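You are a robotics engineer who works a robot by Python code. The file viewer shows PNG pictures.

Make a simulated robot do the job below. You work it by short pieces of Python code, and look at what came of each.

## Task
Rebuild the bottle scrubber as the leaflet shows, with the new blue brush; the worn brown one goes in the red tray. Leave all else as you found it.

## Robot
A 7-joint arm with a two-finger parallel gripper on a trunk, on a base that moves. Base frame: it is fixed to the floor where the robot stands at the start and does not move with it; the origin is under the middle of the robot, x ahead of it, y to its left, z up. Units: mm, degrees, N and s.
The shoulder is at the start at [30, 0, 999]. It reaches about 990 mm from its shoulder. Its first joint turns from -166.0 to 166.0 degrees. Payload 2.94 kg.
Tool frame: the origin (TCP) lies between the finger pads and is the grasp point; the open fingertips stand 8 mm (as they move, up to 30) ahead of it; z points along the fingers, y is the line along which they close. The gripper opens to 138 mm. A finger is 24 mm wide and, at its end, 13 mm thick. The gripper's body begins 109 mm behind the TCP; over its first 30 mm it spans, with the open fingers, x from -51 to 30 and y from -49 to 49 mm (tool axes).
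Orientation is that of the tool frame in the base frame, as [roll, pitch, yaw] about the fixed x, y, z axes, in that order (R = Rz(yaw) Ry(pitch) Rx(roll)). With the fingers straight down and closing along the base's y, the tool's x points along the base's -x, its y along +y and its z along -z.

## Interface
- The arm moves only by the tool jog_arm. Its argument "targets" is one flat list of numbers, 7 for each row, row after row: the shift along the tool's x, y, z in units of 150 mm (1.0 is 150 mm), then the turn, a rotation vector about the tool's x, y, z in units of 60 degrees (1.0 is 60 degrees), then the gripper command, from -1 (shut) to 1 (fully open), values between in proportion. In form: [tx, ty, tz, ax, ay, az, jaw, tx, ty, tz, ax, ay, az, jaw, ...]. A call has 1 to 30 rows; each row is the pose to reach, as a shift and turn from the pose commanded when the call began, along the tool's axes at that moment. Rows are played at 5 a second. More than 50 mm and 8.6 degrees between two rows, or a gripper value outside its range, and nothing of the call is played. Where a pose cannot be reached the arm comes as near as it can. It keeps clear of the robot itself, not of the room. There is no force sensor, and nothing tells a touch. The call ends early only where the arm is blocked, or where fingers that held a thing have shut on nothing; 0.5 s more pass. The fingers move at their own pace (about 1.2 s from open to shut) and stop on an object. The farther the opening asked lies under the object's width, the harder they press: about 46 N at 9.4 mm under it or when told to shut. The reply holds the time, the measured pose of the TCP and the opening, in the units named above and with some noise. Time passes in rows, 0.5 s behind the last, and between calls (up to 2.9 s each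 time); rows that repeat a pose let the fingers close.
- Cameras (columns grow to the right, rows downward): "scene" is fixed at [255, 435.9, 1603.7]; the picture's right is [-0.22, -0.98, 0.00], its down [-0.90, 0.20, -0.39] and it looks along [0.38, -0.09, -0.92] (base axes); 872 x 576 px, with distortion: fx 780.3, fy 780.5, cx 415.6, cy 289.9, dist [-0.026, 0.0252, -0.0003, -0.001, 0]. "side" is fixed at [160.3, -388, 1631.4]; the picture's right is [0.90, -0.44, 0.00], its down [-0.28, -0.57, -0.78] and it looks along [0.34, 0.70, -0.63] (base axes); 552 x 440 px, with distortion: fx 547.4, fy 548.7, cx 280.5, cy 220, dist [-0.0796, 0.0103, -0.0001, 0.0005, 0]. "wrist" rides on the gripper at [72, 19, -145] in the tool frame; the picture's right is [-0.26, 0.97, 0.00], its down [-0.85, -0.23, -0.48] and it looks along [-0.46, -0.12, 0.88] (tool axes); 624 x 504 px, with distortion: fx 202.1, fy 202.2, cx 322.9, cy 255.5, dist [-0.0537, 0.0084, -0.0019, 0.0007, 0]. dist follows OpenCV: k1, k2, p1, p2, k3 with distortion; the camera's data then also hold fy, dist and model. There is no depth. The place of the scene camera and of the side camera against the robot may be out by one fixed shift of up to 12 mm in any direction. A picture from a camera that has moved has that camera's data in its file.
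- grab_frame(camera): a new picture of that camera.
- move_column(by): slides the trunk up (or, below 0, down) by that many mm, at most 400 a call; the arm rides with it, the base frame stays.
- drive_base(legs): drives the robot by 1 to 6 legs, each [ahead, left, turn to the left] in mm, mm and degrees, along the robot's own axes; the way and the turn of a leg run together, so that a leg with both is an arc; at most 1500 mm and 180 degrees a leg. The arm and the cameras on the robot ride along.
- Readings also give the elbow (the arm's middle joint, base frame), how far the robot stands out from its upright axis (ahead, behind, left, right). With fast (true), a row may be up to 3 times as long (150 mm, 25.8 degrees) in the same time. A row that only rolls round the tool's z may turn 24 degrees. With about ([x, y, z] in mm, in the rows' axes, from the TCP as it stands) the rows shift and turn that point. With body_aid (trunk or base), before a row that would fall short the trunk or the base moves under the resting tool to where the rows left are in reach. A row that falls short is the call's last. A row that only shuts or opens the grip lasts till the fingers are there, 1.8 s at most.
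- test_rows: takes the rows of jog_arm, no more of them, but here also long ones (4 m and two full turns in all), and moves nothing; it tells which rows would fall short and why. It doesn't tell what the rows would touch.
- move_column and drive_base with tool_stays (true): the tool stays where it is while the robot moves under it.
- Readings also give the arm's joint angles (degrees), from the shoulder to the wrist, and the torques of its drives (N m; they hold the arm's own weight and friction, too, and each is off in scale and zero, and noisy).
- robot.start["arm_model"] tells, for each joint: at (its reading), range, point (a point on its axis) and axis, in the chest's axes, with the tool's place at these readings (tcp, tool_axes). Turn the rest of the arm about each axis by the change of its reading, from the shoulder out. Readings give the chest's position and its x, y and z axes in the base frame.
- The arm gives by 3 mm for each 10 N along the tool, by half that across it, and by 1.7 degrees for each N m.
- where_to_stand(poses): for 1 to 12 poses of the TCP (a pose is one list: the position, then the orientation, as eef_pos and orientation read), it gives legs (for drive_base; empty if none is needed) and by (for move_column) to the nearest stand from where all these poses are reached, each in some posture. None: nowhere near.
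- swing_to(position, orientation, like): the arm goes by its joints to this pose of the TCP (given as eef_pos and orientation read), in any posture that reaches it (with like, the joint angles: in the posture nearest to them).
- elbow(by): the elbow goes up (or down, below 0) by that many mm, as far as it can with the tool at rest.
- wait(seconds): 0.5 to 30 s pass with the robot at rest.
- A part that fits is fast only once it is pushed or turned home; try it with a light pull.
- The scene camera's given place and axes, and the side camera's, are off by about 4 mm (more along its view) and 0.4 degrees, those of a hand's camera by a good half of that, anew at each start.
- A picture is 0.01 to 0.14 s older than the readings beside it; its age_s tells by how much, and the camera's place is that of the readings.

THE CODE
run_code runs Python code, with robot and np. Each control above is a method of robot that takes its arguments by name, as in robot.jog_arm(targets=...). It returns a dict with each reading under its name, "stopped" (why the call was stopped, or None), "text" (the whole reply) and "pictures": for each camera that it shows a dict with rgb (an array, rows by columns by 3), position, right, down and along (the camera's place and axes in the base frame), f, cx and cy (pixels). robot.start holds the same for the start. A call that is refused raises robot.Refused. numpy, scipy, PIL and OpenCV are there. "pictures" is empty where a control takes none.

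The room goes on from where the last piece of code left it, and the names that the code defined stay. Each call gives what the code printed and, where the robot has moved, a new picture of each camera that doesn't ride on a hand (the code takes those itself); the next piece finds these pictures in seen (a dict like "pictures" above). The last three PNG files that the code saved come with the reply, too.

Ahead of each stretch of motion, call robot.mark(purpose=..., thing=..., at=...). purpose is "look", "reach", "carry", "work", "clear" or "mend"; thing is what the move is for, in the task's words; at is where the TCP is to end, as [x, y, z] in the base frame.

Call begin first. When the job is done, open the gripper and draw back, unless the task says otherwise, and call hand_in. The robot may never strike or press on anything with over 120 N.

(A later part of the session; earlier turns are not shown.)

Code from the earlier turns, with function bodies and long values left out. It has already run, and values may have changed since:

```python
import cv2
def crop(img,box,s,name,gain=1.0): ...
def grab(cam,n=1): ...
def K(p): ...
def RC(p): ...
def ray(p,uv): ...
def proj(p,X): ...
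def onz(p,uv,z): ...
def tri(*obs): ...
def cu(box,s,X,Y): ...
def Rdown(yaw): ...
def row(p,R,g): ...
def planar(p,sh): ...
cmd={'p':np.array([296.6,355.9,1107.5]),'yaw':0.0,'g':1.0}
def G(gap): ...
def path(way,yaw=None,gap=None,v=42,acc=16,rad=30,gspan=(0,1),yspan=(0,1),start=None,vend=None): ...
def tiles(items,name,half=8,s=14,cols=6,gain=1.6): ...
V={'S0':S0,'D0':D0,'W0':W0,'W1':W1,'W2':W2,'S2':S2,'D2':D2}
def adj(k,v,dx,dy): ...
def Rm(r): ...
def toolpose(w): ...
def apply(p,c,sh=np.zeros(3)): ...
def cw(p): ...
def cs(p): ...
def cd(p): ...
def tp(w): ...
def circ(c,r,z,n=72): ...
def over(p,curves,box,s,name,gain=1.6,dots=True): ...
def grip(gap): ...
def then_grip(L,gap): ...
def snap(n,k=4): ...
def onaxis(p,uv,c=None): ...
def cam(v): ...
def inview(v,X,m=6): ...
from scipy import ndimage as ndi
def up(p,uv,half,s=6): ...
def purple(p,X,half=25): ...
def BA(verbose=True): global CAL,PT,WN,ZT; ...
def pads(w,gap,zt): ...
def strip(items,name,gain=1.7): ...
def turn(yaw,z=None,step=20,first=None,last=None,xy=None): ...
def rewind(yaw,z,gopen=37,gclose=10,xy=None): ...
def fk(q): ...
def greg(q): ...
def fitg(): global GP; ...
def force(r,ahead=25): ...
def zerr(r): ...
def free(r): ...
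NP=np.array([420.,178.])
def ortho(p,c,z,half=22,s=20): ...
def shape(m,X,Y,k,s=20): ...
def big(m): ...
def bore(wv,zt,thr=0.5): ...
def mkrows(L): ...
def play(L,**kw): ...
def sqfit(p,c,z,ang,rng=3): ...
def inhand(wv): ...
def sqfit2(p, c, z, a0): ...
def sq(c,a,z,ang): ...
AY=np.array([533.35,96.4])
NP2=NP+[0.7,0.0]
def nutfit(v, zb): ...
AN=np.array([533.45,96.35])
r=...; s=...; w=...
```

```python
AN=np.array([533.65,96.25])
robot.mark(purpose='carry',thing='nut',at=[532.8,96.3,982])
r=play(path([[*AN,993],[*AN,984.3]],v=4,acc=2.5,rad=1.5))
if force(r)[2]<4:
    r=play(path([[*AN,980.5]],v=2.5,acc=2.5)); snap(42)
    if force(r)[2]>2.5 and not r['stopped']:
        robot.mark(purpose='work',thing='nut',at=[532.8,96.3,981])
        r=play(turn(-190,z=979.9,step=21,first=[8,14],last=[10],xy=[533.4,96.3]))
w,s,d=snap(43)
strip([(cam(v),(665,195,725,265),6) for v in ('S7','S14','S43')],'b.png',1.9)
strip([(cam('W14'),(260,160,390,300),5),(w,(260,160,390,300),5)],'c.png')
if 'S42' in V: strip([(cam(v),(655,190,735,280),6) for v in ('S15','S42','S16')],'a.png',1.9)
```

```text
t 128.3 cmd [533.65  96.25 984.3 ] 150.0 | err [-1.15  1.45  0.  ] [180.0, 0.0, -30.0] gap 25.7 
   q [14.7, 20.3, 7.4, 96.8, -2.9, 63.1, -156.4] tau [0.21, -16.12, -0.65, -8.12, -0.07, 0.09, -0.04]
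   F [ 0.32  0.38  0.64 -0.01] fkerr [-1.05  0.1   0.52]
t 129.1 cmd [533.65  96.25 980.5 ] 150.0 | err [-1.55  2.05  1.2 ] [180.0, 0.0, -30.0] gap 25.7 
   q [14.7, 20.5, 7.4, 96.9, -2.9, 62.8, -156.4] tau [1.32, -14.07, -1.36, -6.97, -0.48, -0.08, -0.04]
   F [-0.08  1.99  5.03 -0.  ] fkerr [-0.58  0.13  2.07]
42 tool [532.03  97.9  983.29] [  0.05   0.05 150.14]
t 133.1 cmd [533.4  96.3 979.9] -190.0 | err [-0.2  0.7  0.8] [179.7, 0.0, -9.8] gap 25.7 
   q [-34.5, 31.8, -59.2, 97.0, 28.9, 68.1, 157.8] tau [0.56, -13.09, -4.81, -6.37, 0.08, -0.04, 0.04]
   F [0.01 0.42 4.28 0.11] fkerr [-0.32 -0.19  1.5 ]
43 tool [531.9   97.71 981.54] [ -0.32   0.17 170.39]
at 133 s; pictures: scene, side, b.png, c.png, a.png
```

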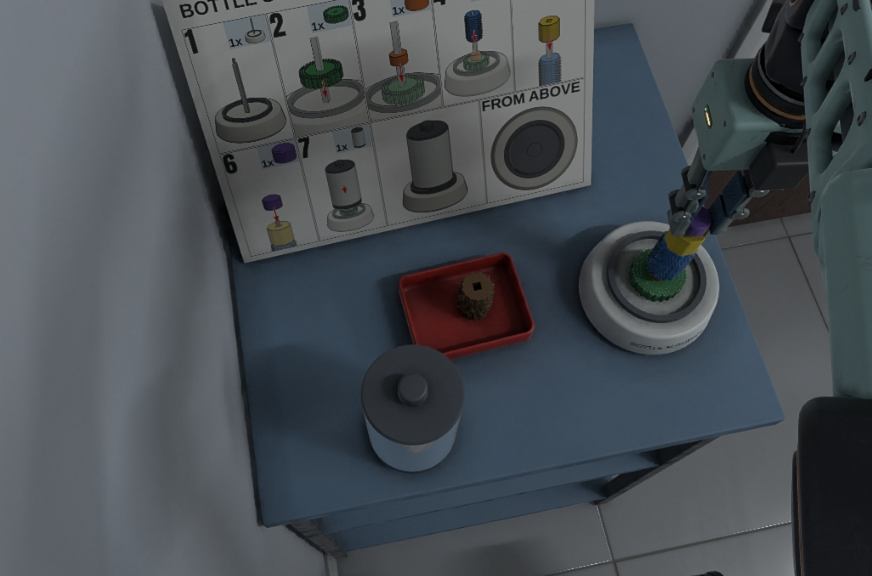

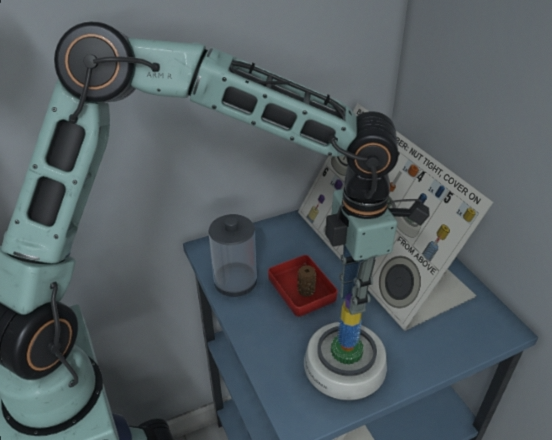

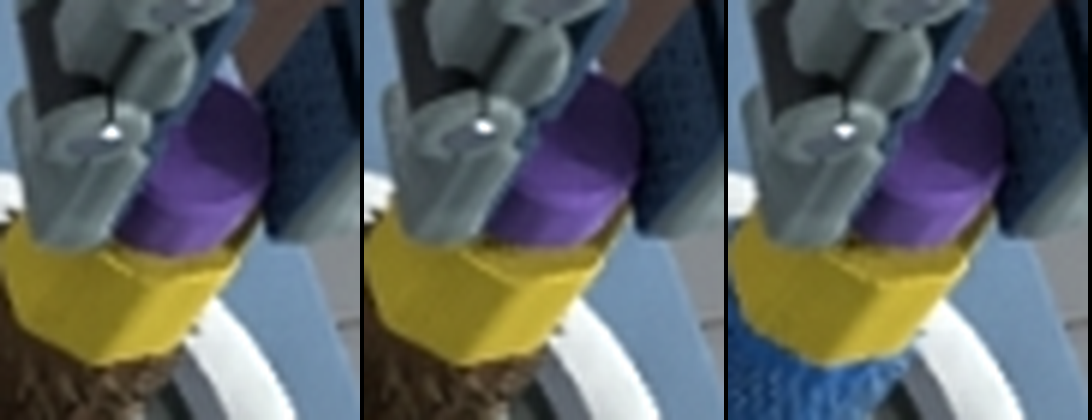

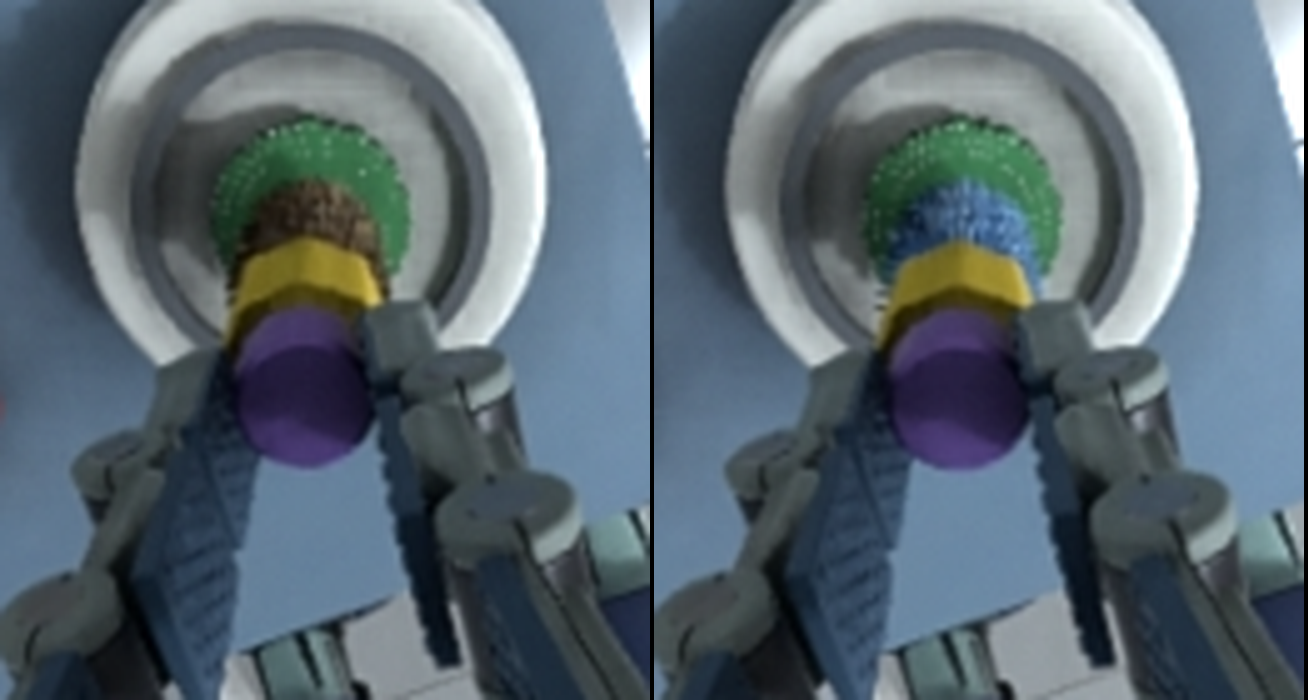

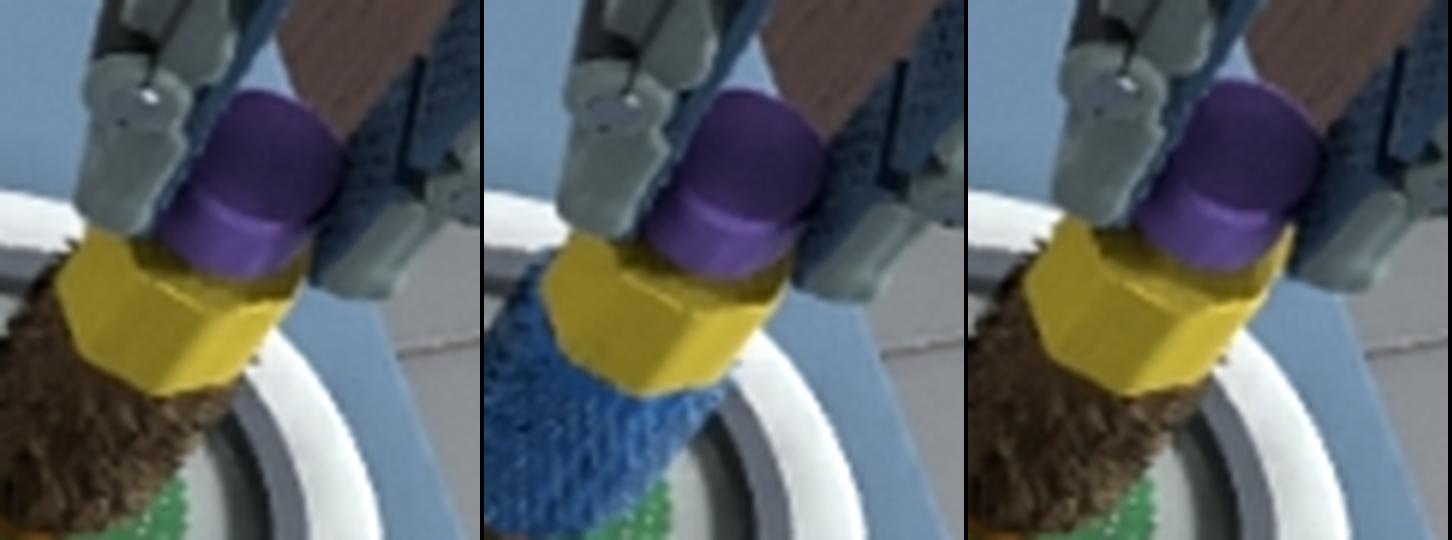

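```python
def yawerr(r): return (r['orientation'][2]-180-cmd['yaw']+180)%360-180
AN=np.array([533.4,96.4]); tot=340; n=44
for z0,yend in ((981.3,-190),(980.6,-190),(979.9,-130)):
    robot.mark(purpose='work',thing='nut',at=[532.8,96.3,z0-1])
    r=play(rewind(150,z0,xy=AN))
    if r['stopped'] or not 24<r['finger_gap']<27.5: break
    r=play(turn(yend,z=z0-1.1,step=22.5,first=[10],last=[10])); tot+=150-yend; print('total',tot,'yawerr',yawerr(r))
    w,s,d=snap(n); n+=1
    if r['stopped'] or abs(force(r)[3])>0.25: break
strip([(cam(v),(665,195,725,265),6) for v in ('S12','S44','S10','S45') if v in V],'b.png',1.9)
strip([(cam('D8'),(315,265,390,365),8),(d,(315,265,390,365),8)],'a.png',1.4)
```

```text
t 137.9 cmd [533.4  96.4 981.3] 150.0 | err [ 0.1  0.5 -0.5] [179.9, -0.3, -30.1] gap 25.7 
   q [14.8, 20.4, 7.7, 97.1, -3.2, 62.5, -156.0] tau [0.85, -17.02, -0.44, -7.72, -0.33, 0.26, -0.1]
   F [ 1.09  0.84  0.19 -0.09] fkerr [-0.04  0.41  1.07]
t 141.7 cmd [533.4  96.4 980.2] -190.0 | err [-0.2  0.8 -0.6] [179.9, 0.0, -10.1] gap 25.7 
   q [-34.3, 31.8, -59.0, 97.2, 29.1, 67.9, 157.8] tau [0.24, -13.81, -5.26, -7.36, 0.04, 0.21, 0.09]
   F [ 0.67 -0.01  0.51  0.14] fkerr [-0.52 -0.24 -0.44]
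total 680 yawerr -0.10000000000005116
44 tool [532.83  96.2  980.46] [  0.01   0.04 169.84]
t 146.5 cmd [533.4  96.4 980.6] 150.0 | err [-0.4  1.2 -0.7] [-180.0, 0.0, -29.7] gap 25.9 
   q [15.1, 20.5, 8.0, 97.1, -3.2, 62.5, -156.4] tau [1.35, -16.83, -0.52, -7.75, -0.25, 0.22, -0.07]
   F [ 0.93  0.86  0.4  -0.04] fkerr [-0.16  0.43  1.03]
t 150.3 cmd [533.4  96.4 979.5] -190.0 | err [-0.2  1.3 -0.3] [179.7, -0.1, -10.0] gap 25.9 
   q [-34.6, 31.7, -59.1, 97.3, 28.8, 67.7, 158.1] tau [0.91, -14.76, -4.73, -7.8, 0.19, 0.21, -0.09]
   F [ 0.32 -0.58 -0.37 -0.03] fkerr [-0.67 -0.08  0.67]
total 1020 yawerr 0.0
45 tool [530.87  97.42 978.94] [ -0.35   0.04 169.96]
t 155.0 cmd [533.4  96.4 979.9] 150.0 | err [-0.1  1.6 -0.4] [179.8, -0.1, -29.8] gap 25.6 
   q [15.0, 20.5, 8.0, 97.2, -3.3, 62.4, -156.1] tau [1.08, -16.67, -0.51, -8.25, -0.2, 0.22, 0.0]
   F [ 0.81  0.73 -0.47  0.02] fkerr [-0.29  0.91  1.16]
t 158.2 cmd [533.4  96.4 978.8] -130.0 | err [ 0.5 -1.3 -0.9] [179.6, 0.2, 50.0] gap 25.6 
   q [-26.2, 26.4, -45.7, 97.4, 20.2, 64.6, 104.7] tau [-0.41, -13.73, -2.4, -6.64, 0.66, 0.89, -0.1]
   F [ 1.77 -2.89  2.35 -0.02] fkerr [-0.29 -0.71  0.82]
total 1300 yawerr -5.684341886080802e-14
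46 tool [532.81  95.35 979.25] [  -0.46   -0.18 -130.  ]
at 158 s; pictures: scene, side, b.png, a.png
```

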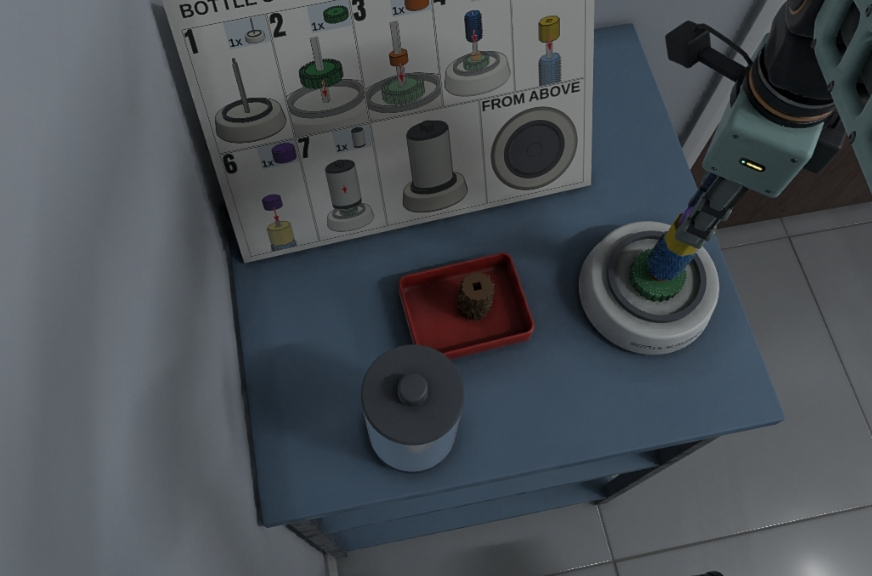

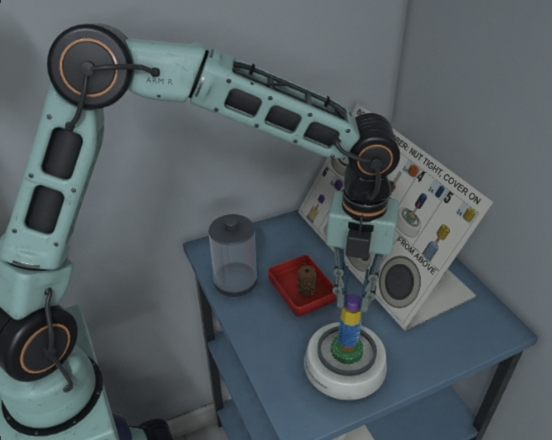

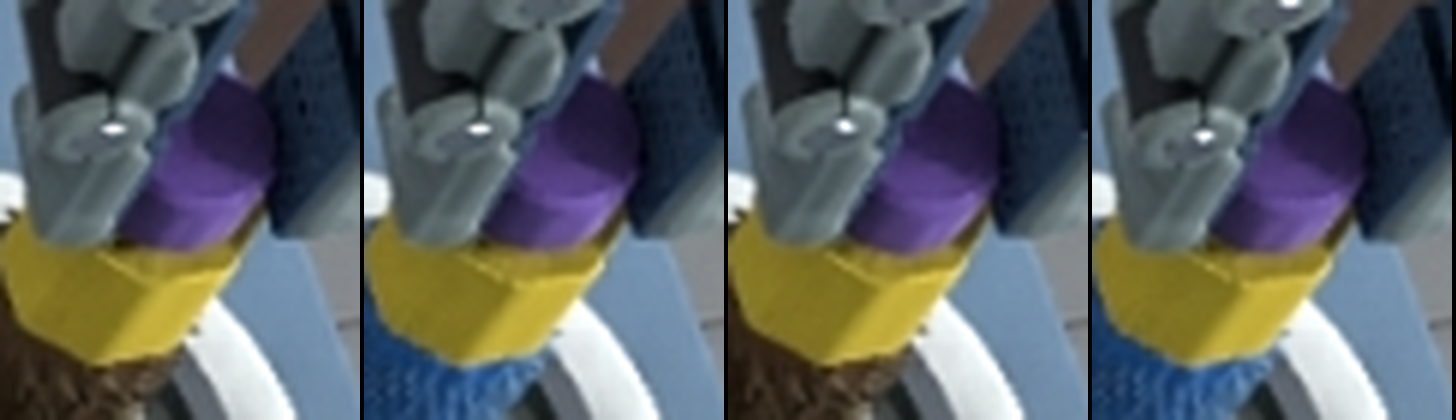

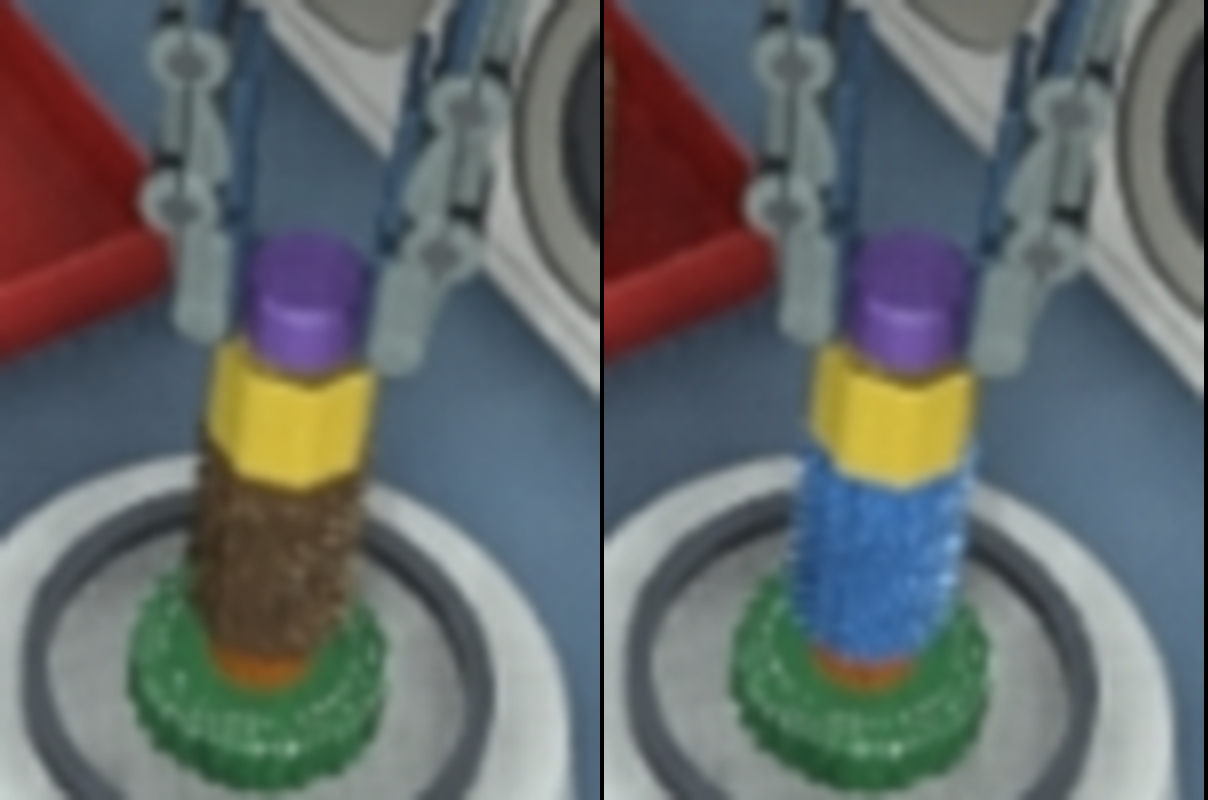

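```python
robot.mark(purpose='work',thing='nut',at=[532.8,96.3,978.5])
def basemove(s):
    a=(V['S6']['rgb']@[.3,.59,.11])[335:356,625:705].astype(np.float32); b=(s['rgb']@[.3,.59,.11])[329:362,615:715].astype(np.float32)
    m=cv2.matchTemplate(b,a,cv2.TM_CCOEFF_NORMED); return np.array(np.unravel_index(m.argmax(),m.shape))-[6,10],round(float(m[6,10]),3)
r=play(turn(-190,z=978.7,step=13,first=[8],last=[6])); tot+=60; print('total',tot,'yawerr',yawerr(r))
w,s,d=snap(47); print(basemove(s))
if force(r)[3]<0.2 and not r['stopped']:
    r=play(rewind(-10,978.9,xy=AN))
    for k in range(5):
        r=play(turn(cmd['yaw']-36,z=cmd['p'][2]-.1,step=12)); tot+=36; print('total',tot,'yawerr',yawerr(r))
        w,s,d=snap(48); print(basemove(s))
        if force(r)[3]>0.17 or r['stopped'] or basemove(s)[1]<0.9: break
strip([(cam('S6'),(570,160,770,360),3.5),(s,(570,160,770,360),3.5)],'a.png',1.9)
strip([(cam('D8'),(300,260,400,405),6),(d,(300,260,400,405),6)],'b.png',1.4)
```

```text
t 159.7 cmd [533.4  96.4 978.7] -190.0 | err [-0.8  0.5  0. ] [179.8, -0.2, -10.2] gap 25.6 
   q [-34.2, 31.4, -58.4, 97.3, 28.5, 67.5, 158.5] tau [-0.2, -14.26, -5.02, -8.15, 0.11, 0.1, 0.02]
   F [ 0.05 -0.33 -0.81  0.05] fkerr [-0.25  0.59  1.21]
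total 1360 yawerr -0.19999999999998863
47 tool [532.08  97.   978.81] [ -0.13   0.07 169.8 ]
(array([0, 0]), 0.997)
t 163.0 cmd [533.4  96.4 978.9] -10.0 | err [-0.6  0.4 -0.5] [-179.8, 0.0, 170.2] gap 25.6 
   q [-7.8, 21.6, -20.8, 97.4, 8.3, 62.5, -5.7] tau [0.93, -16.37, -2.32, -8.43, -0.11, 0.0, -0.03]
   F [ 0.15  0.67 -0.39  0.01] fkerr [-0.68  0.53 -0.36]
t 164.0 cmd [533.4  96.4 978.8] -46.0 | err [-0.3  0.9 -0.5] [-179.9, 0.1, 134.1] gap 25.6 
   q [-12.5, 22.5, -27.0, 97.3, 11.1, 62.9, 28.2] tau [1.05, -15.51, -3.6, -7.77, -0.58, -0.05, -0.01]
   F [0.57 2.34 1.06 0.02] fkerr [-0.44  0.14 -0.54]
total 1396 yawerr 0.09999999999999432
48 tool [532.88  97.03 979.04] [ -0.13   0.02 -45.96]
(array([0, 0]), 0.997)
t 165.0 cmd [533.4  96.4 978.7] -82.0 | err [ 0.2  1.4 -1. ] [-180.0, 0.1, 98.3] gap 25.6 
   q [-18.6, 24.0, -35.1, 97.1, 15.0, 63.8, 60.8] tau [1.77, -15.1, -3.18, -7.12, -0.21, 0.81, 0.2]
   F [ 2.9   0.3  -0.05  0.23] fkerr [-0.14  0.98  0.23]
total 1432 yawerr 0.30000000000001137
48 tool [534.99  96.64 979.12] [ -0.09   0.06 -81.63]
(array([0, 0]), 0.997)
at 165 s; pictures: scene, side, a.png, b.png
```

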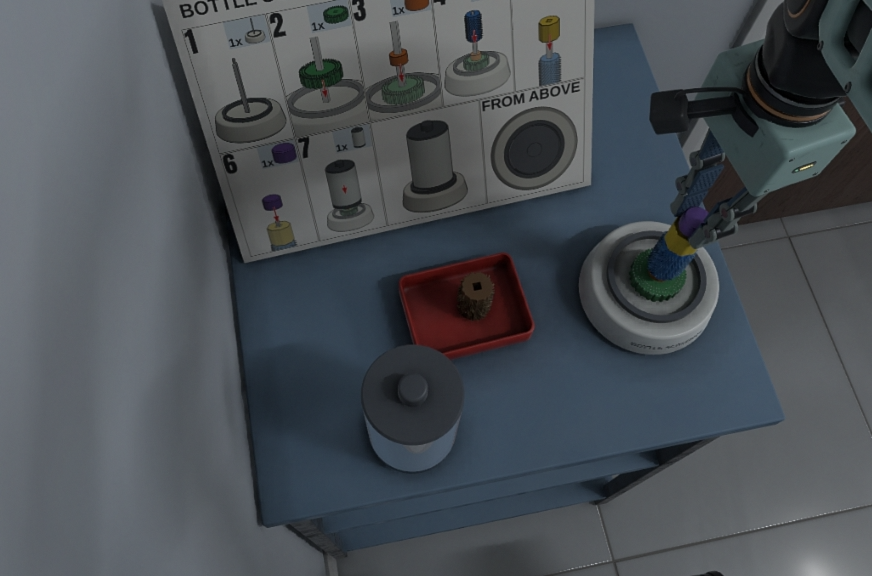

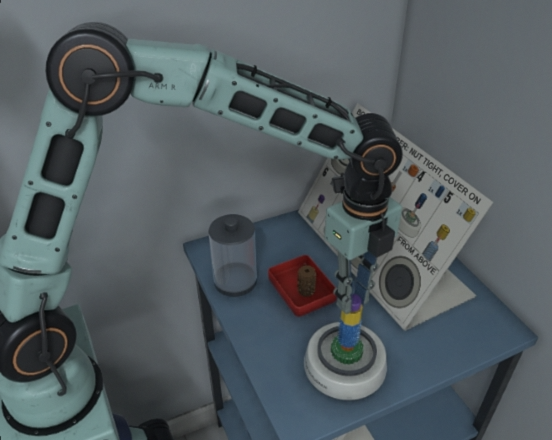

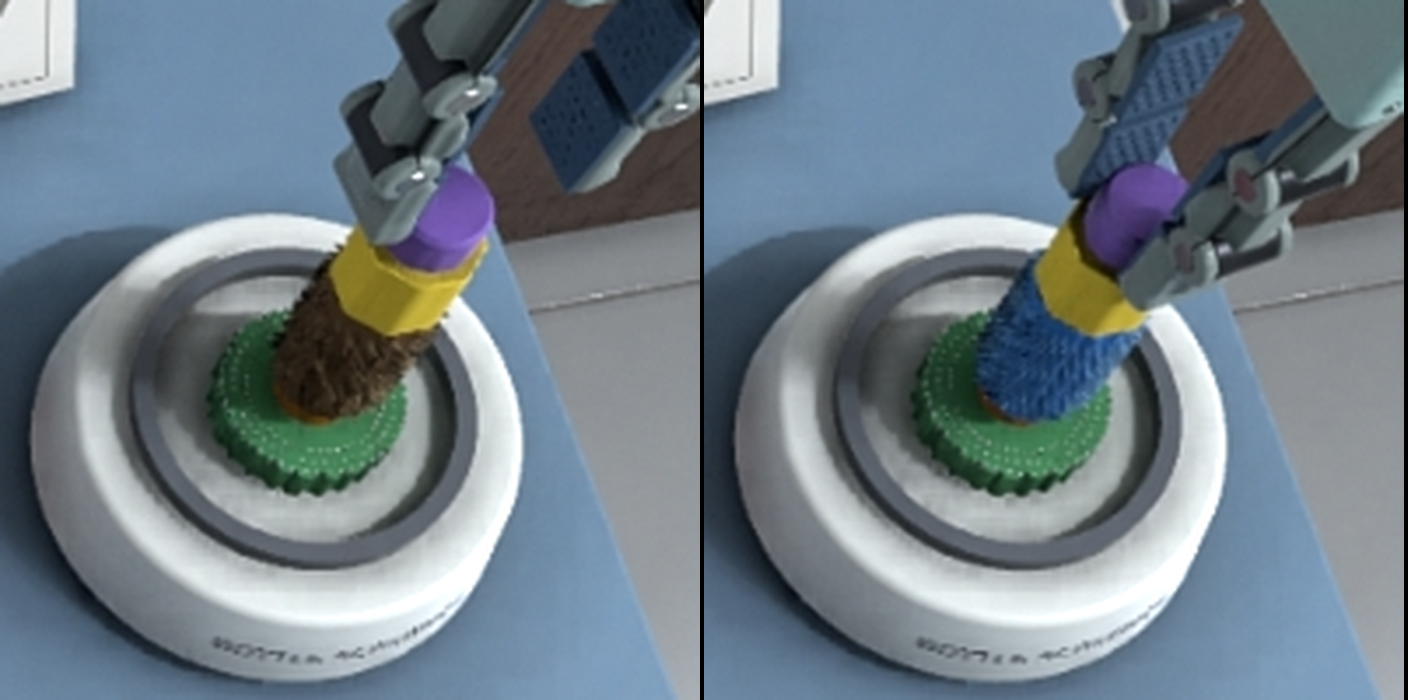

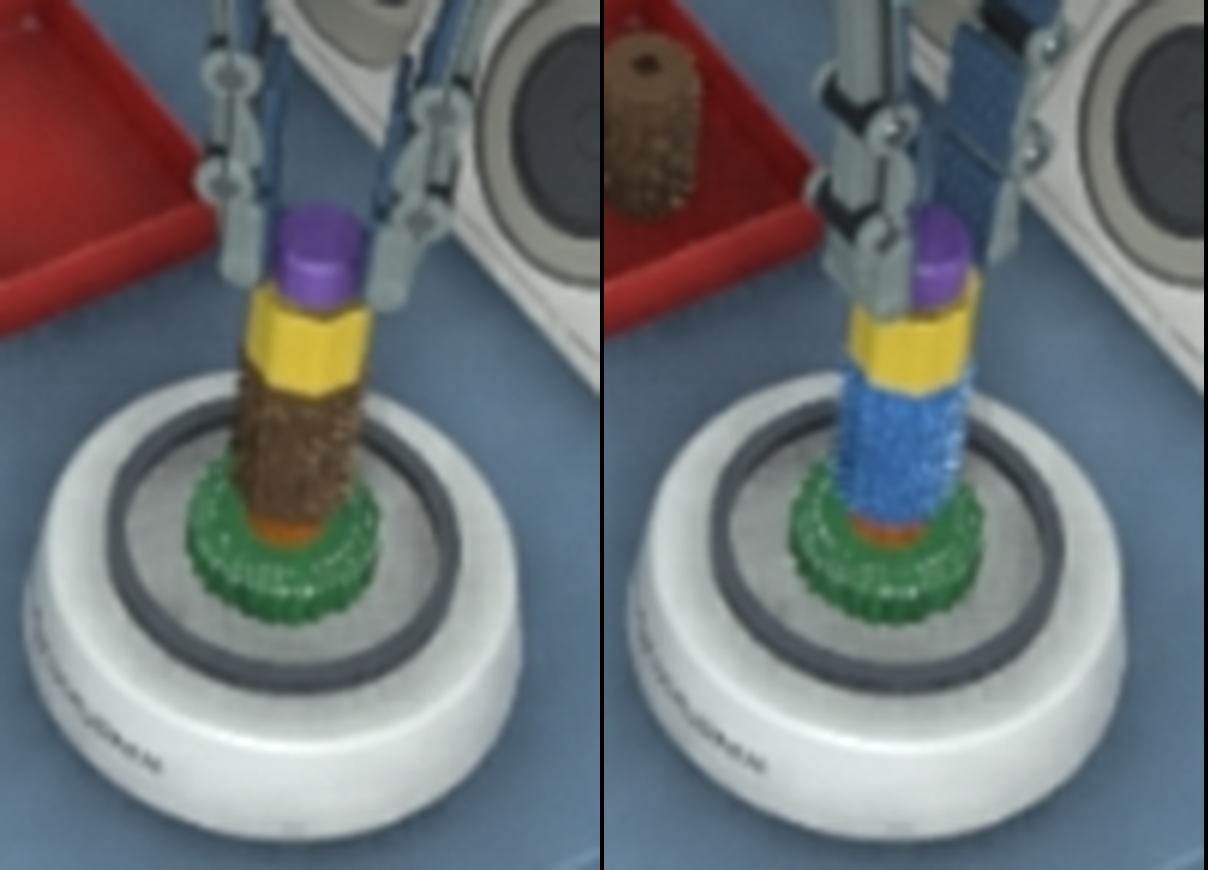

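```python
r=play(turn(cmd['yaw']-15,step=5)); tot+=15; print('total',tot,'yawerr',yawerr(r))
w,s,d=snap(49); print(basemove(s))
strip([(cam('W48'),(260,160,390,300),5),(w,(260,160,390,300),5)],'c.png')
```

```text
t 165.9 cmd [533.4  96.4 978.7] -97.0 | err [ 0.4  0.9 -1. ] [-180.0, 0.0, 83.9] gap 25.6 
   q [-20.5, 24.6, -37.9, 97.2, 16.5, 63.9, 73.9] tau [1.06, -15.28, -4.28, -6.88, -0.01, 0.59, 0.55]
   F [2.36 0.55 0.36 0.6 ] fkerr [-0.03 -0.1  -0.18]
total 1447 yawerr 0.9000000000000057
49 tool [533.7   96.13 978.22] [ -0.11  -0.05 -96.02]
(array([0, 0]), 0.997)
at 166 s; pictures: scene, side, c.png
```

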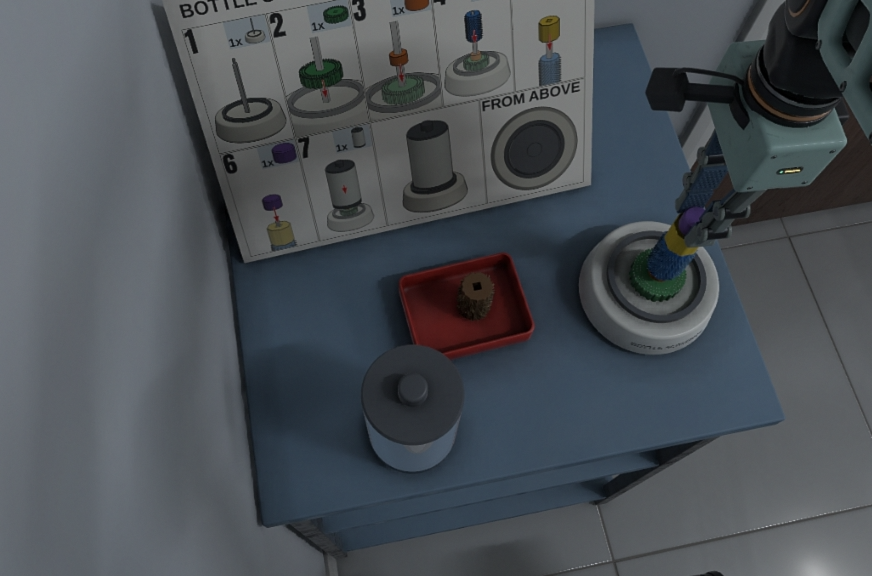

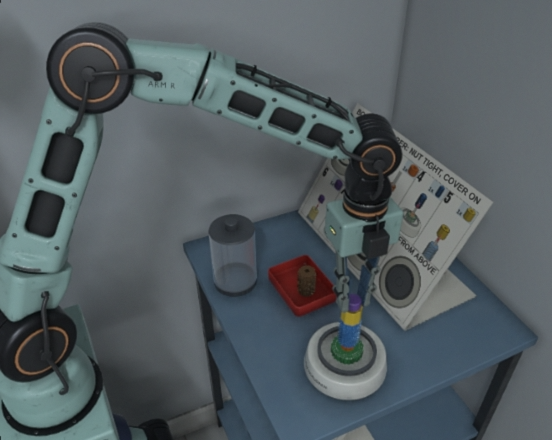

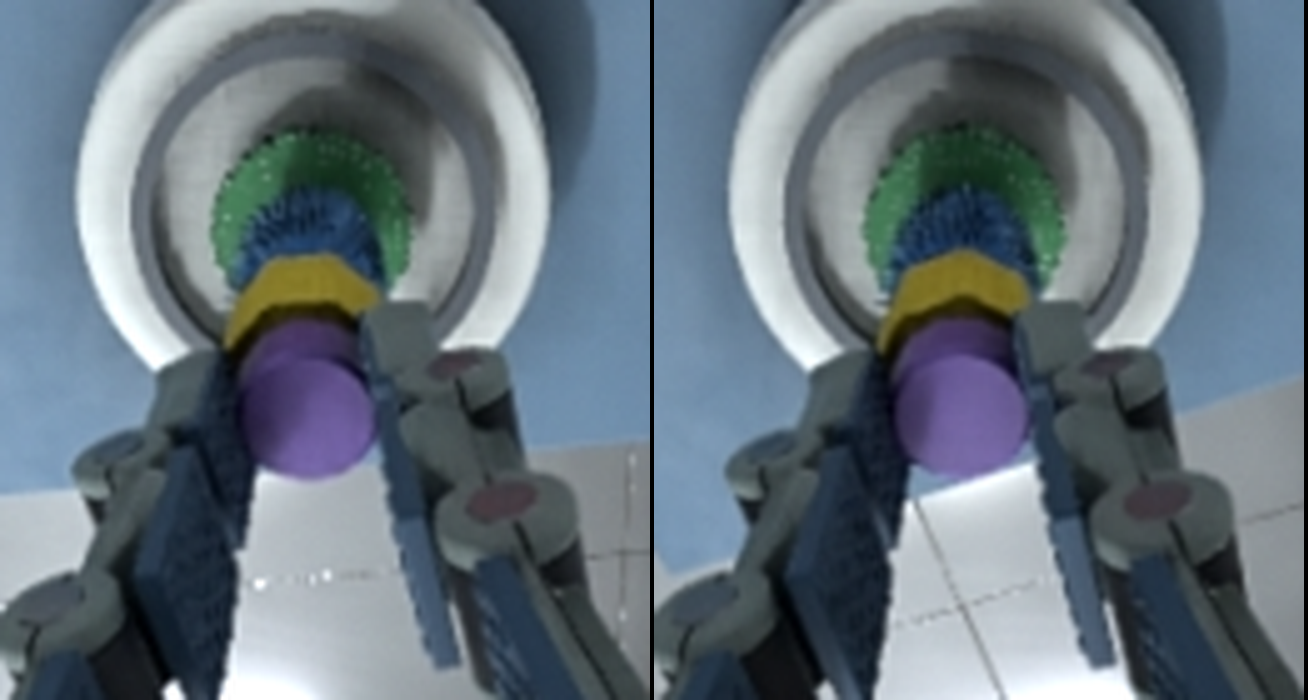

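```python
r=play(turn(cmd['yaw']-8,step=4)); tot+=8; print('total',tot,'yawerr',yawerr(r))
w,s,d=snap(50); print(basemove(s))
strip([(cam('W49'),(260,160,390,300),5),(w,(260,160,390,300),5)],'c.png')
```

```text
t 166.6 cmd [533.4  96.4 978.7] -105.0 | err [ 0.3  0.9 -1. ] [179.7, -0.1, 75.6] gap 25.6 
   q [-21.7, 24.7, -39.5, 97.5, 17.3, 63.7, 81.5] tau [0.72, -14.82, -4.46, -6.78, 0.11, 0.67, 0.57]
   F [2.48 0.21 0.45 0.64] fkerr [-0.06 -0.26  0.24]
total 1455 yawerr 0.5999999999999943
50 tool [534.45  96.69 977.6 ] [  -0.07   -0.28 -104.41]
(array([0, 0]), 0.997)
at 167 s; pictures: scene, side, c.png
```

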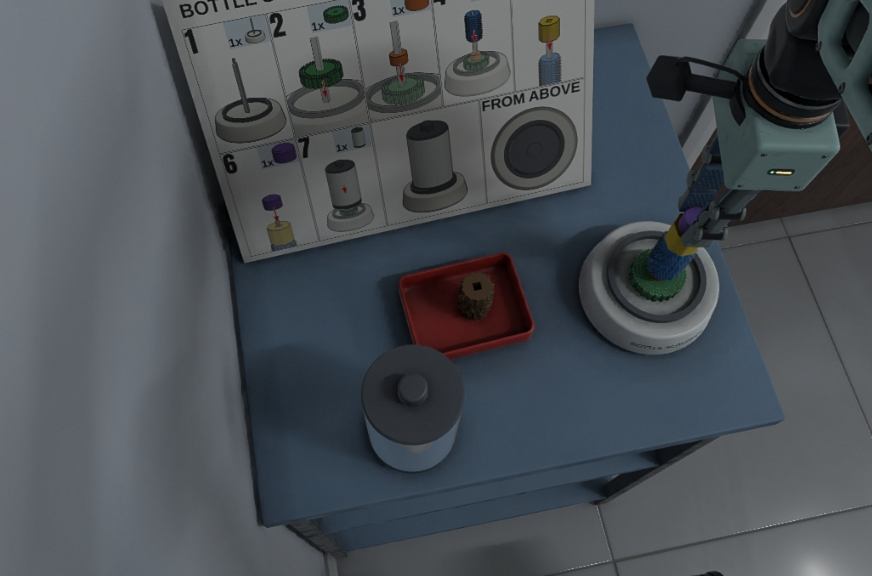

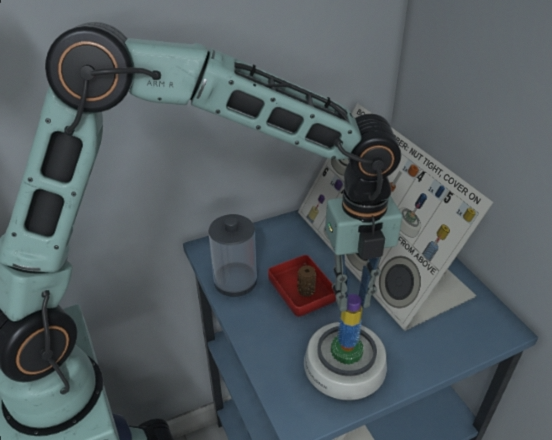

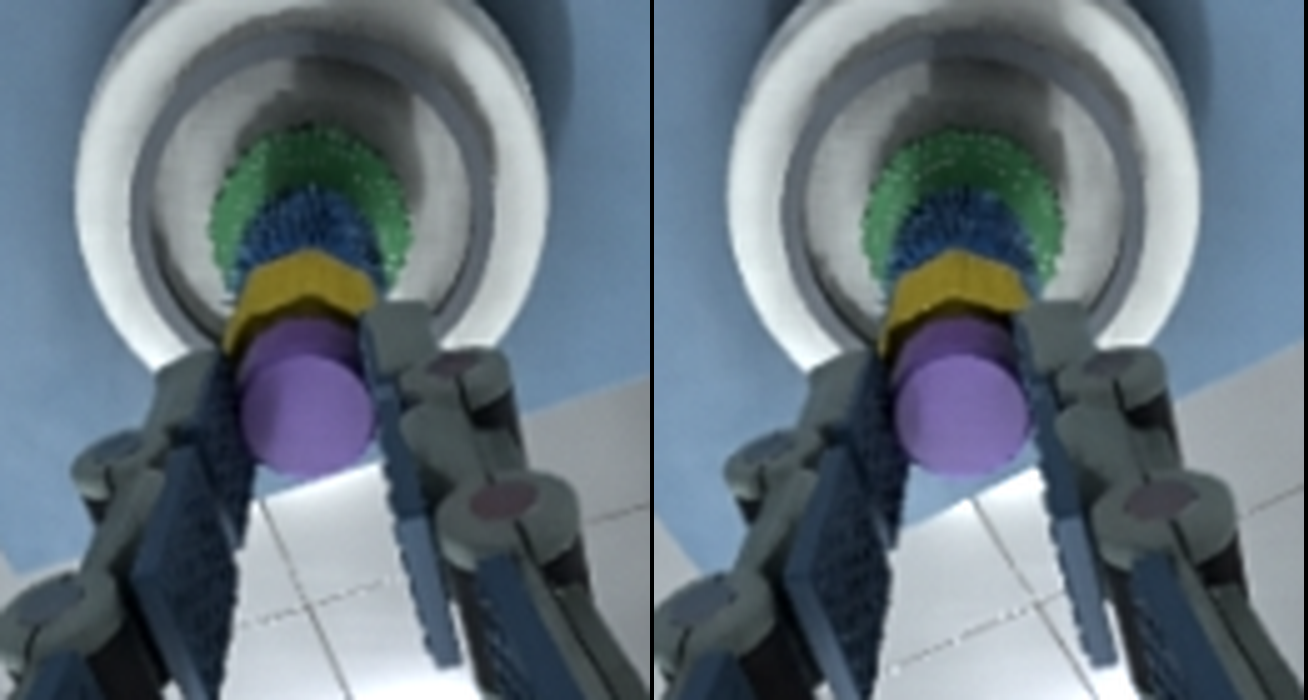

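```python
robot.mark(purpose='work',thing='nut',at=[533,96.4,981.5])
r=play(path([[*AN,981.5]],v=3,acc=3))
if force(r)[2]<-3.5:
    robot.mark(purpose='clear',thing='nut',at=[533,96.4,981.5])
    r=play(grip(50))
    CV2=np.array([437.0,387.8])
    robot.mark(purpose='reach',thing='cover',at=[436.5,388,994])
    r=play(path([[*AN,1028],[*CV2,1028],[*CV2,994]],yaw=-90,v=38,acc=7,rad=[22,17],yspan=(.2,.9)))
    w,s,d=snap(51,6)
    strip([(cam('S5'),(620,195,730,315),6),(s,(620,195,730,315),6)],'a.png',1.9)
    strip([(cam('D5'),(315,280,390,375),9),(d,(315,280,390,375),9)],'b.png',1.4)
    over(inhand(V['W51']),[circ([0,0],44,-33-33),circ([0,0],12.5,-15-33)],(260,160,390,300),6,'c.png')
```

```text
t 167.1 cmd [533.4  96.4 981.5] -105.0 | err [-0.2  0.  -3.7] [179.7, -0.1, 75.3] gap 25.6 
   q [-21.8, 24.6, -39.5, 97.5, 17.3, 63.7, 81.8] tau [0.03, -17.55, -4.69, -9.59, 0.13, 0.93, 0.44]
   F [ 3.   -0.63 -8.21  0.48] fkerr [ 0.19  0.63 -1.83]
t 167.9 cmd [533.4  96.4 981.5] -105.0 | err [-1.1  0.7  0.2] [-179.7, 0.0, 74.9] gap 49.4 
   q [-21.8, 24.8, -39.7, 96.9, 17.3, 64.8, 82.3] tau [-0.09, -14.61, -3.04, -8.08, 0.14, 0.15, 0.0]
   F [ 0.2  -0.49  0.57  0.03] fkerr [-0.89  0.75  0.38]
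t 171.4 cmd [437.  387.8 994. ] -90.0 | err [-1.7  0.9 -1.4] [179.9, 0.1, 90.1] gap 49.4 
   q [-54.5, 14.7, -29.0, 105.2, 7.9, 62.2, 112.5] tau [0.62, -14.18, -1.5, -8.08, 0.07, -0.05, -0.05]
   F [ 0.   -0.26  0.54 -0.02] fkerr [-0.63 -0.58 -0.23]
51 tool [435.82 386.94 993.14] [ -0.09   0.06 -89.95]
at 171 s; pictures: scene, side, a.png, b.png, c.png
```

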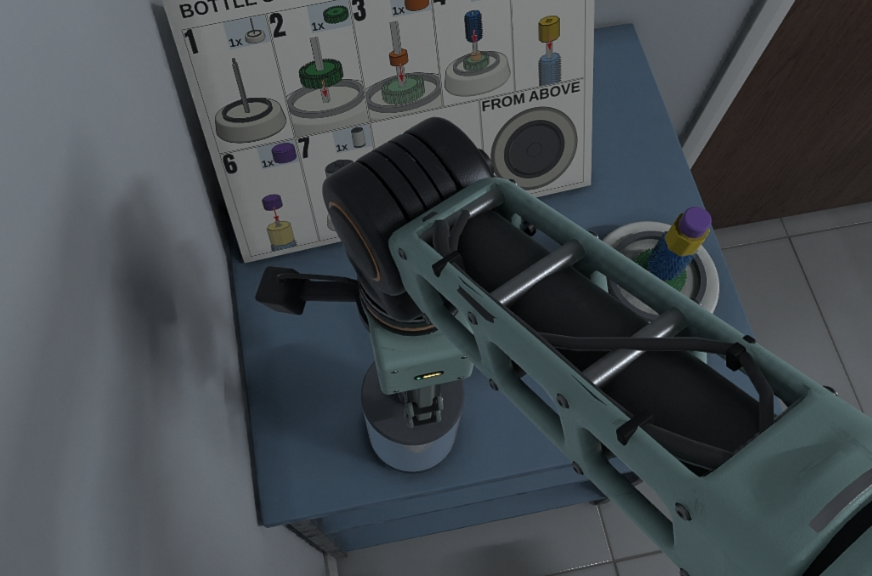

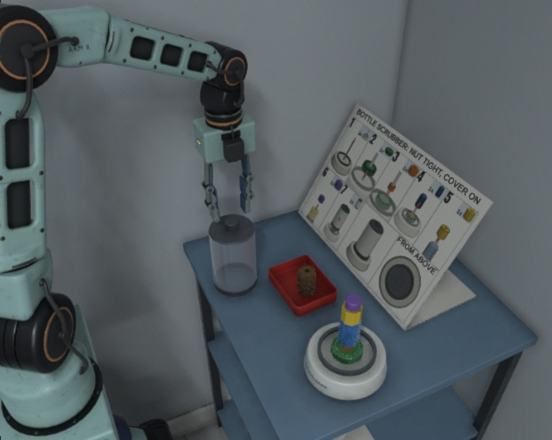

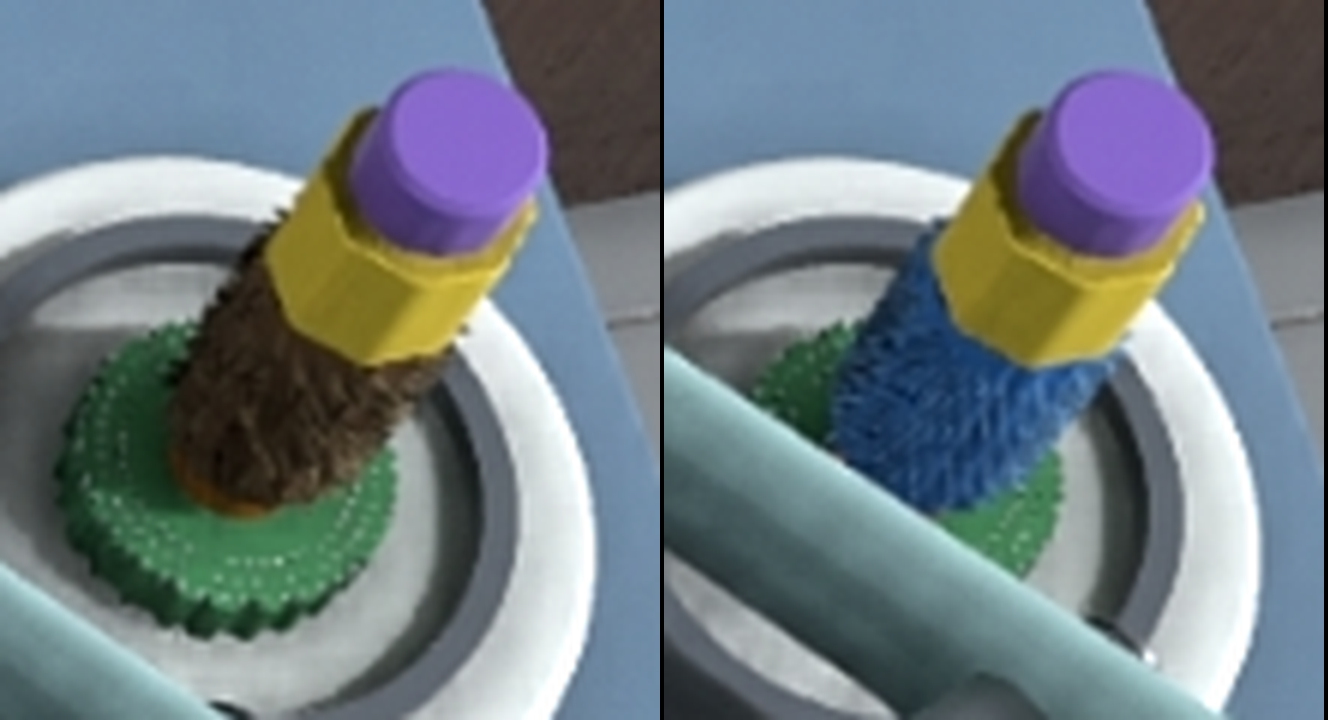

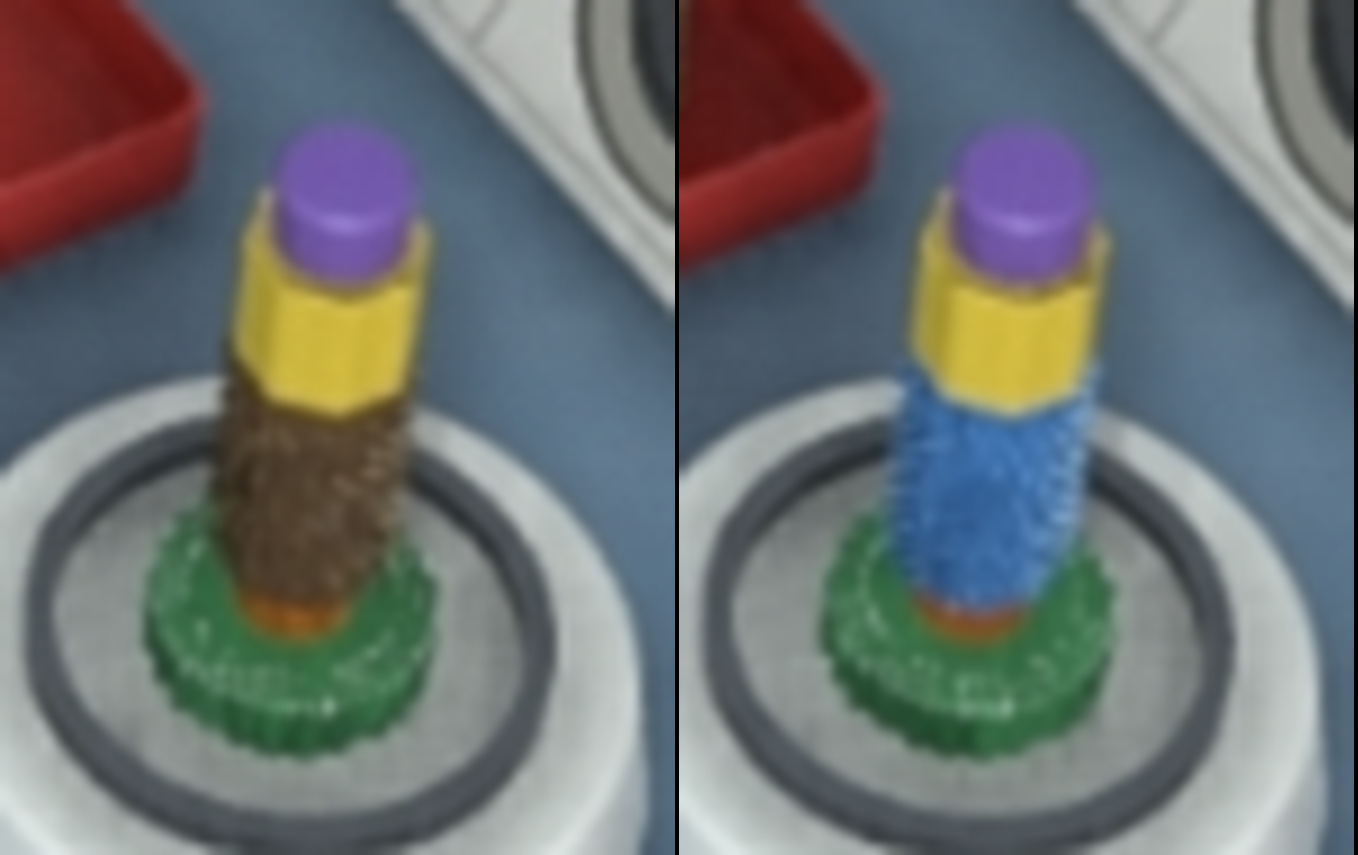

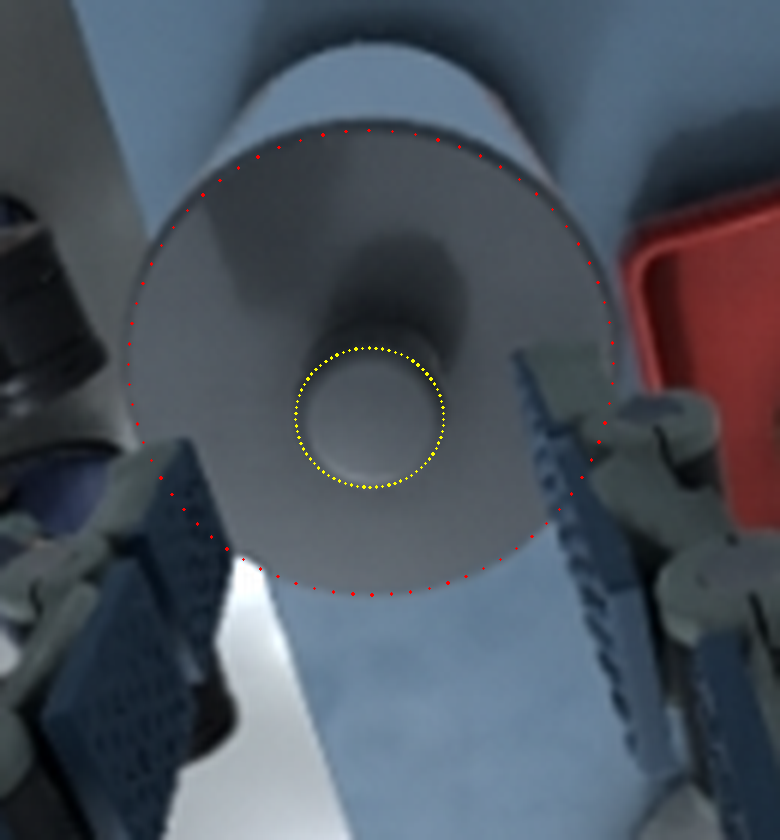

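```python
CV2=np.array([437.5,387.8])
robot.mark(purpose='reach',thing='cover',at=[436.7,388,961])
r=play(then_grip(path([[*CV2,961.0]],gap=42,v=12,acc=6),15)); snap(52)
if 24<r['finger_gap']<27.5 and not r['stopped']:
    robot.mark(purpose='carry',thing='cover',at=[533,96.3,1170])
    AC=np.array([533.8,96.2])
    r=play(path([[*CV2,1050],[495,215,1178],[*AC,1178],[*AC,1166]],yaw=0,v=36,acc=6,rad=[40,40,10],yspan=(.12,.95)))
w,s,d=snap(53,6)
strip([(cam('W3'),(250,160,400,300),3.3),(cam('W4'),(250,160,400,300),3.3),(w,(250,160,400,300),3.3)],'c.png')
c=[532.9,96.3]
over(s,[circ(c,44,1133),circ(c,44.5,983.5)],(560,30,860,370),3,'a.png',1.8);over(d,[circ(c,44,1133),circ(c,44.5,983.5)],(280,180,420,410),5,'b.png',1.4)
```

```text
t 173.7 cmd [437.5 387.8 961. ] -90.0 | err [-0.6  1.2  0. ] [180.0, 0.1, 90.0] gap 25.8 
   q [-53.7, 17.2, -28.3, 107.8, 9.5, 57.4, 111.3] tau [0.23, -14.04, -1.9, -8.21, 0.12, -0.03, -0.02]
   F [-0.05 -0.35 -0.05  0.01] fkerr [-0.43  0.33  0.35]
52 tool [437.21 387.56 961.8 ] [ -0.3    0.09 -90.05]
t 177.8 cmd [ 533.8   96.2 1166. ] 0.0 | err [-1.   2.2 -1.1] [179.8, 0.2, -179.9] gap 25.8 
   q [-14.6, 18.6, -32.7, 71.8, 10.0, 92.3, -16.4] tau [-0.23, -15.74, -2.12, -9.48, 0.04, 0.07, 0.08]
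   F [ 0.08 -0.34 -1.85  0.09] fkerr [-0.54  0.29  0.96]
53 tool [ 533.57   95.97 1166.35] [ 0.04 -0.13  0.14]
at 178 s; pictures: scene, side, c.png, a.png, b.png
```

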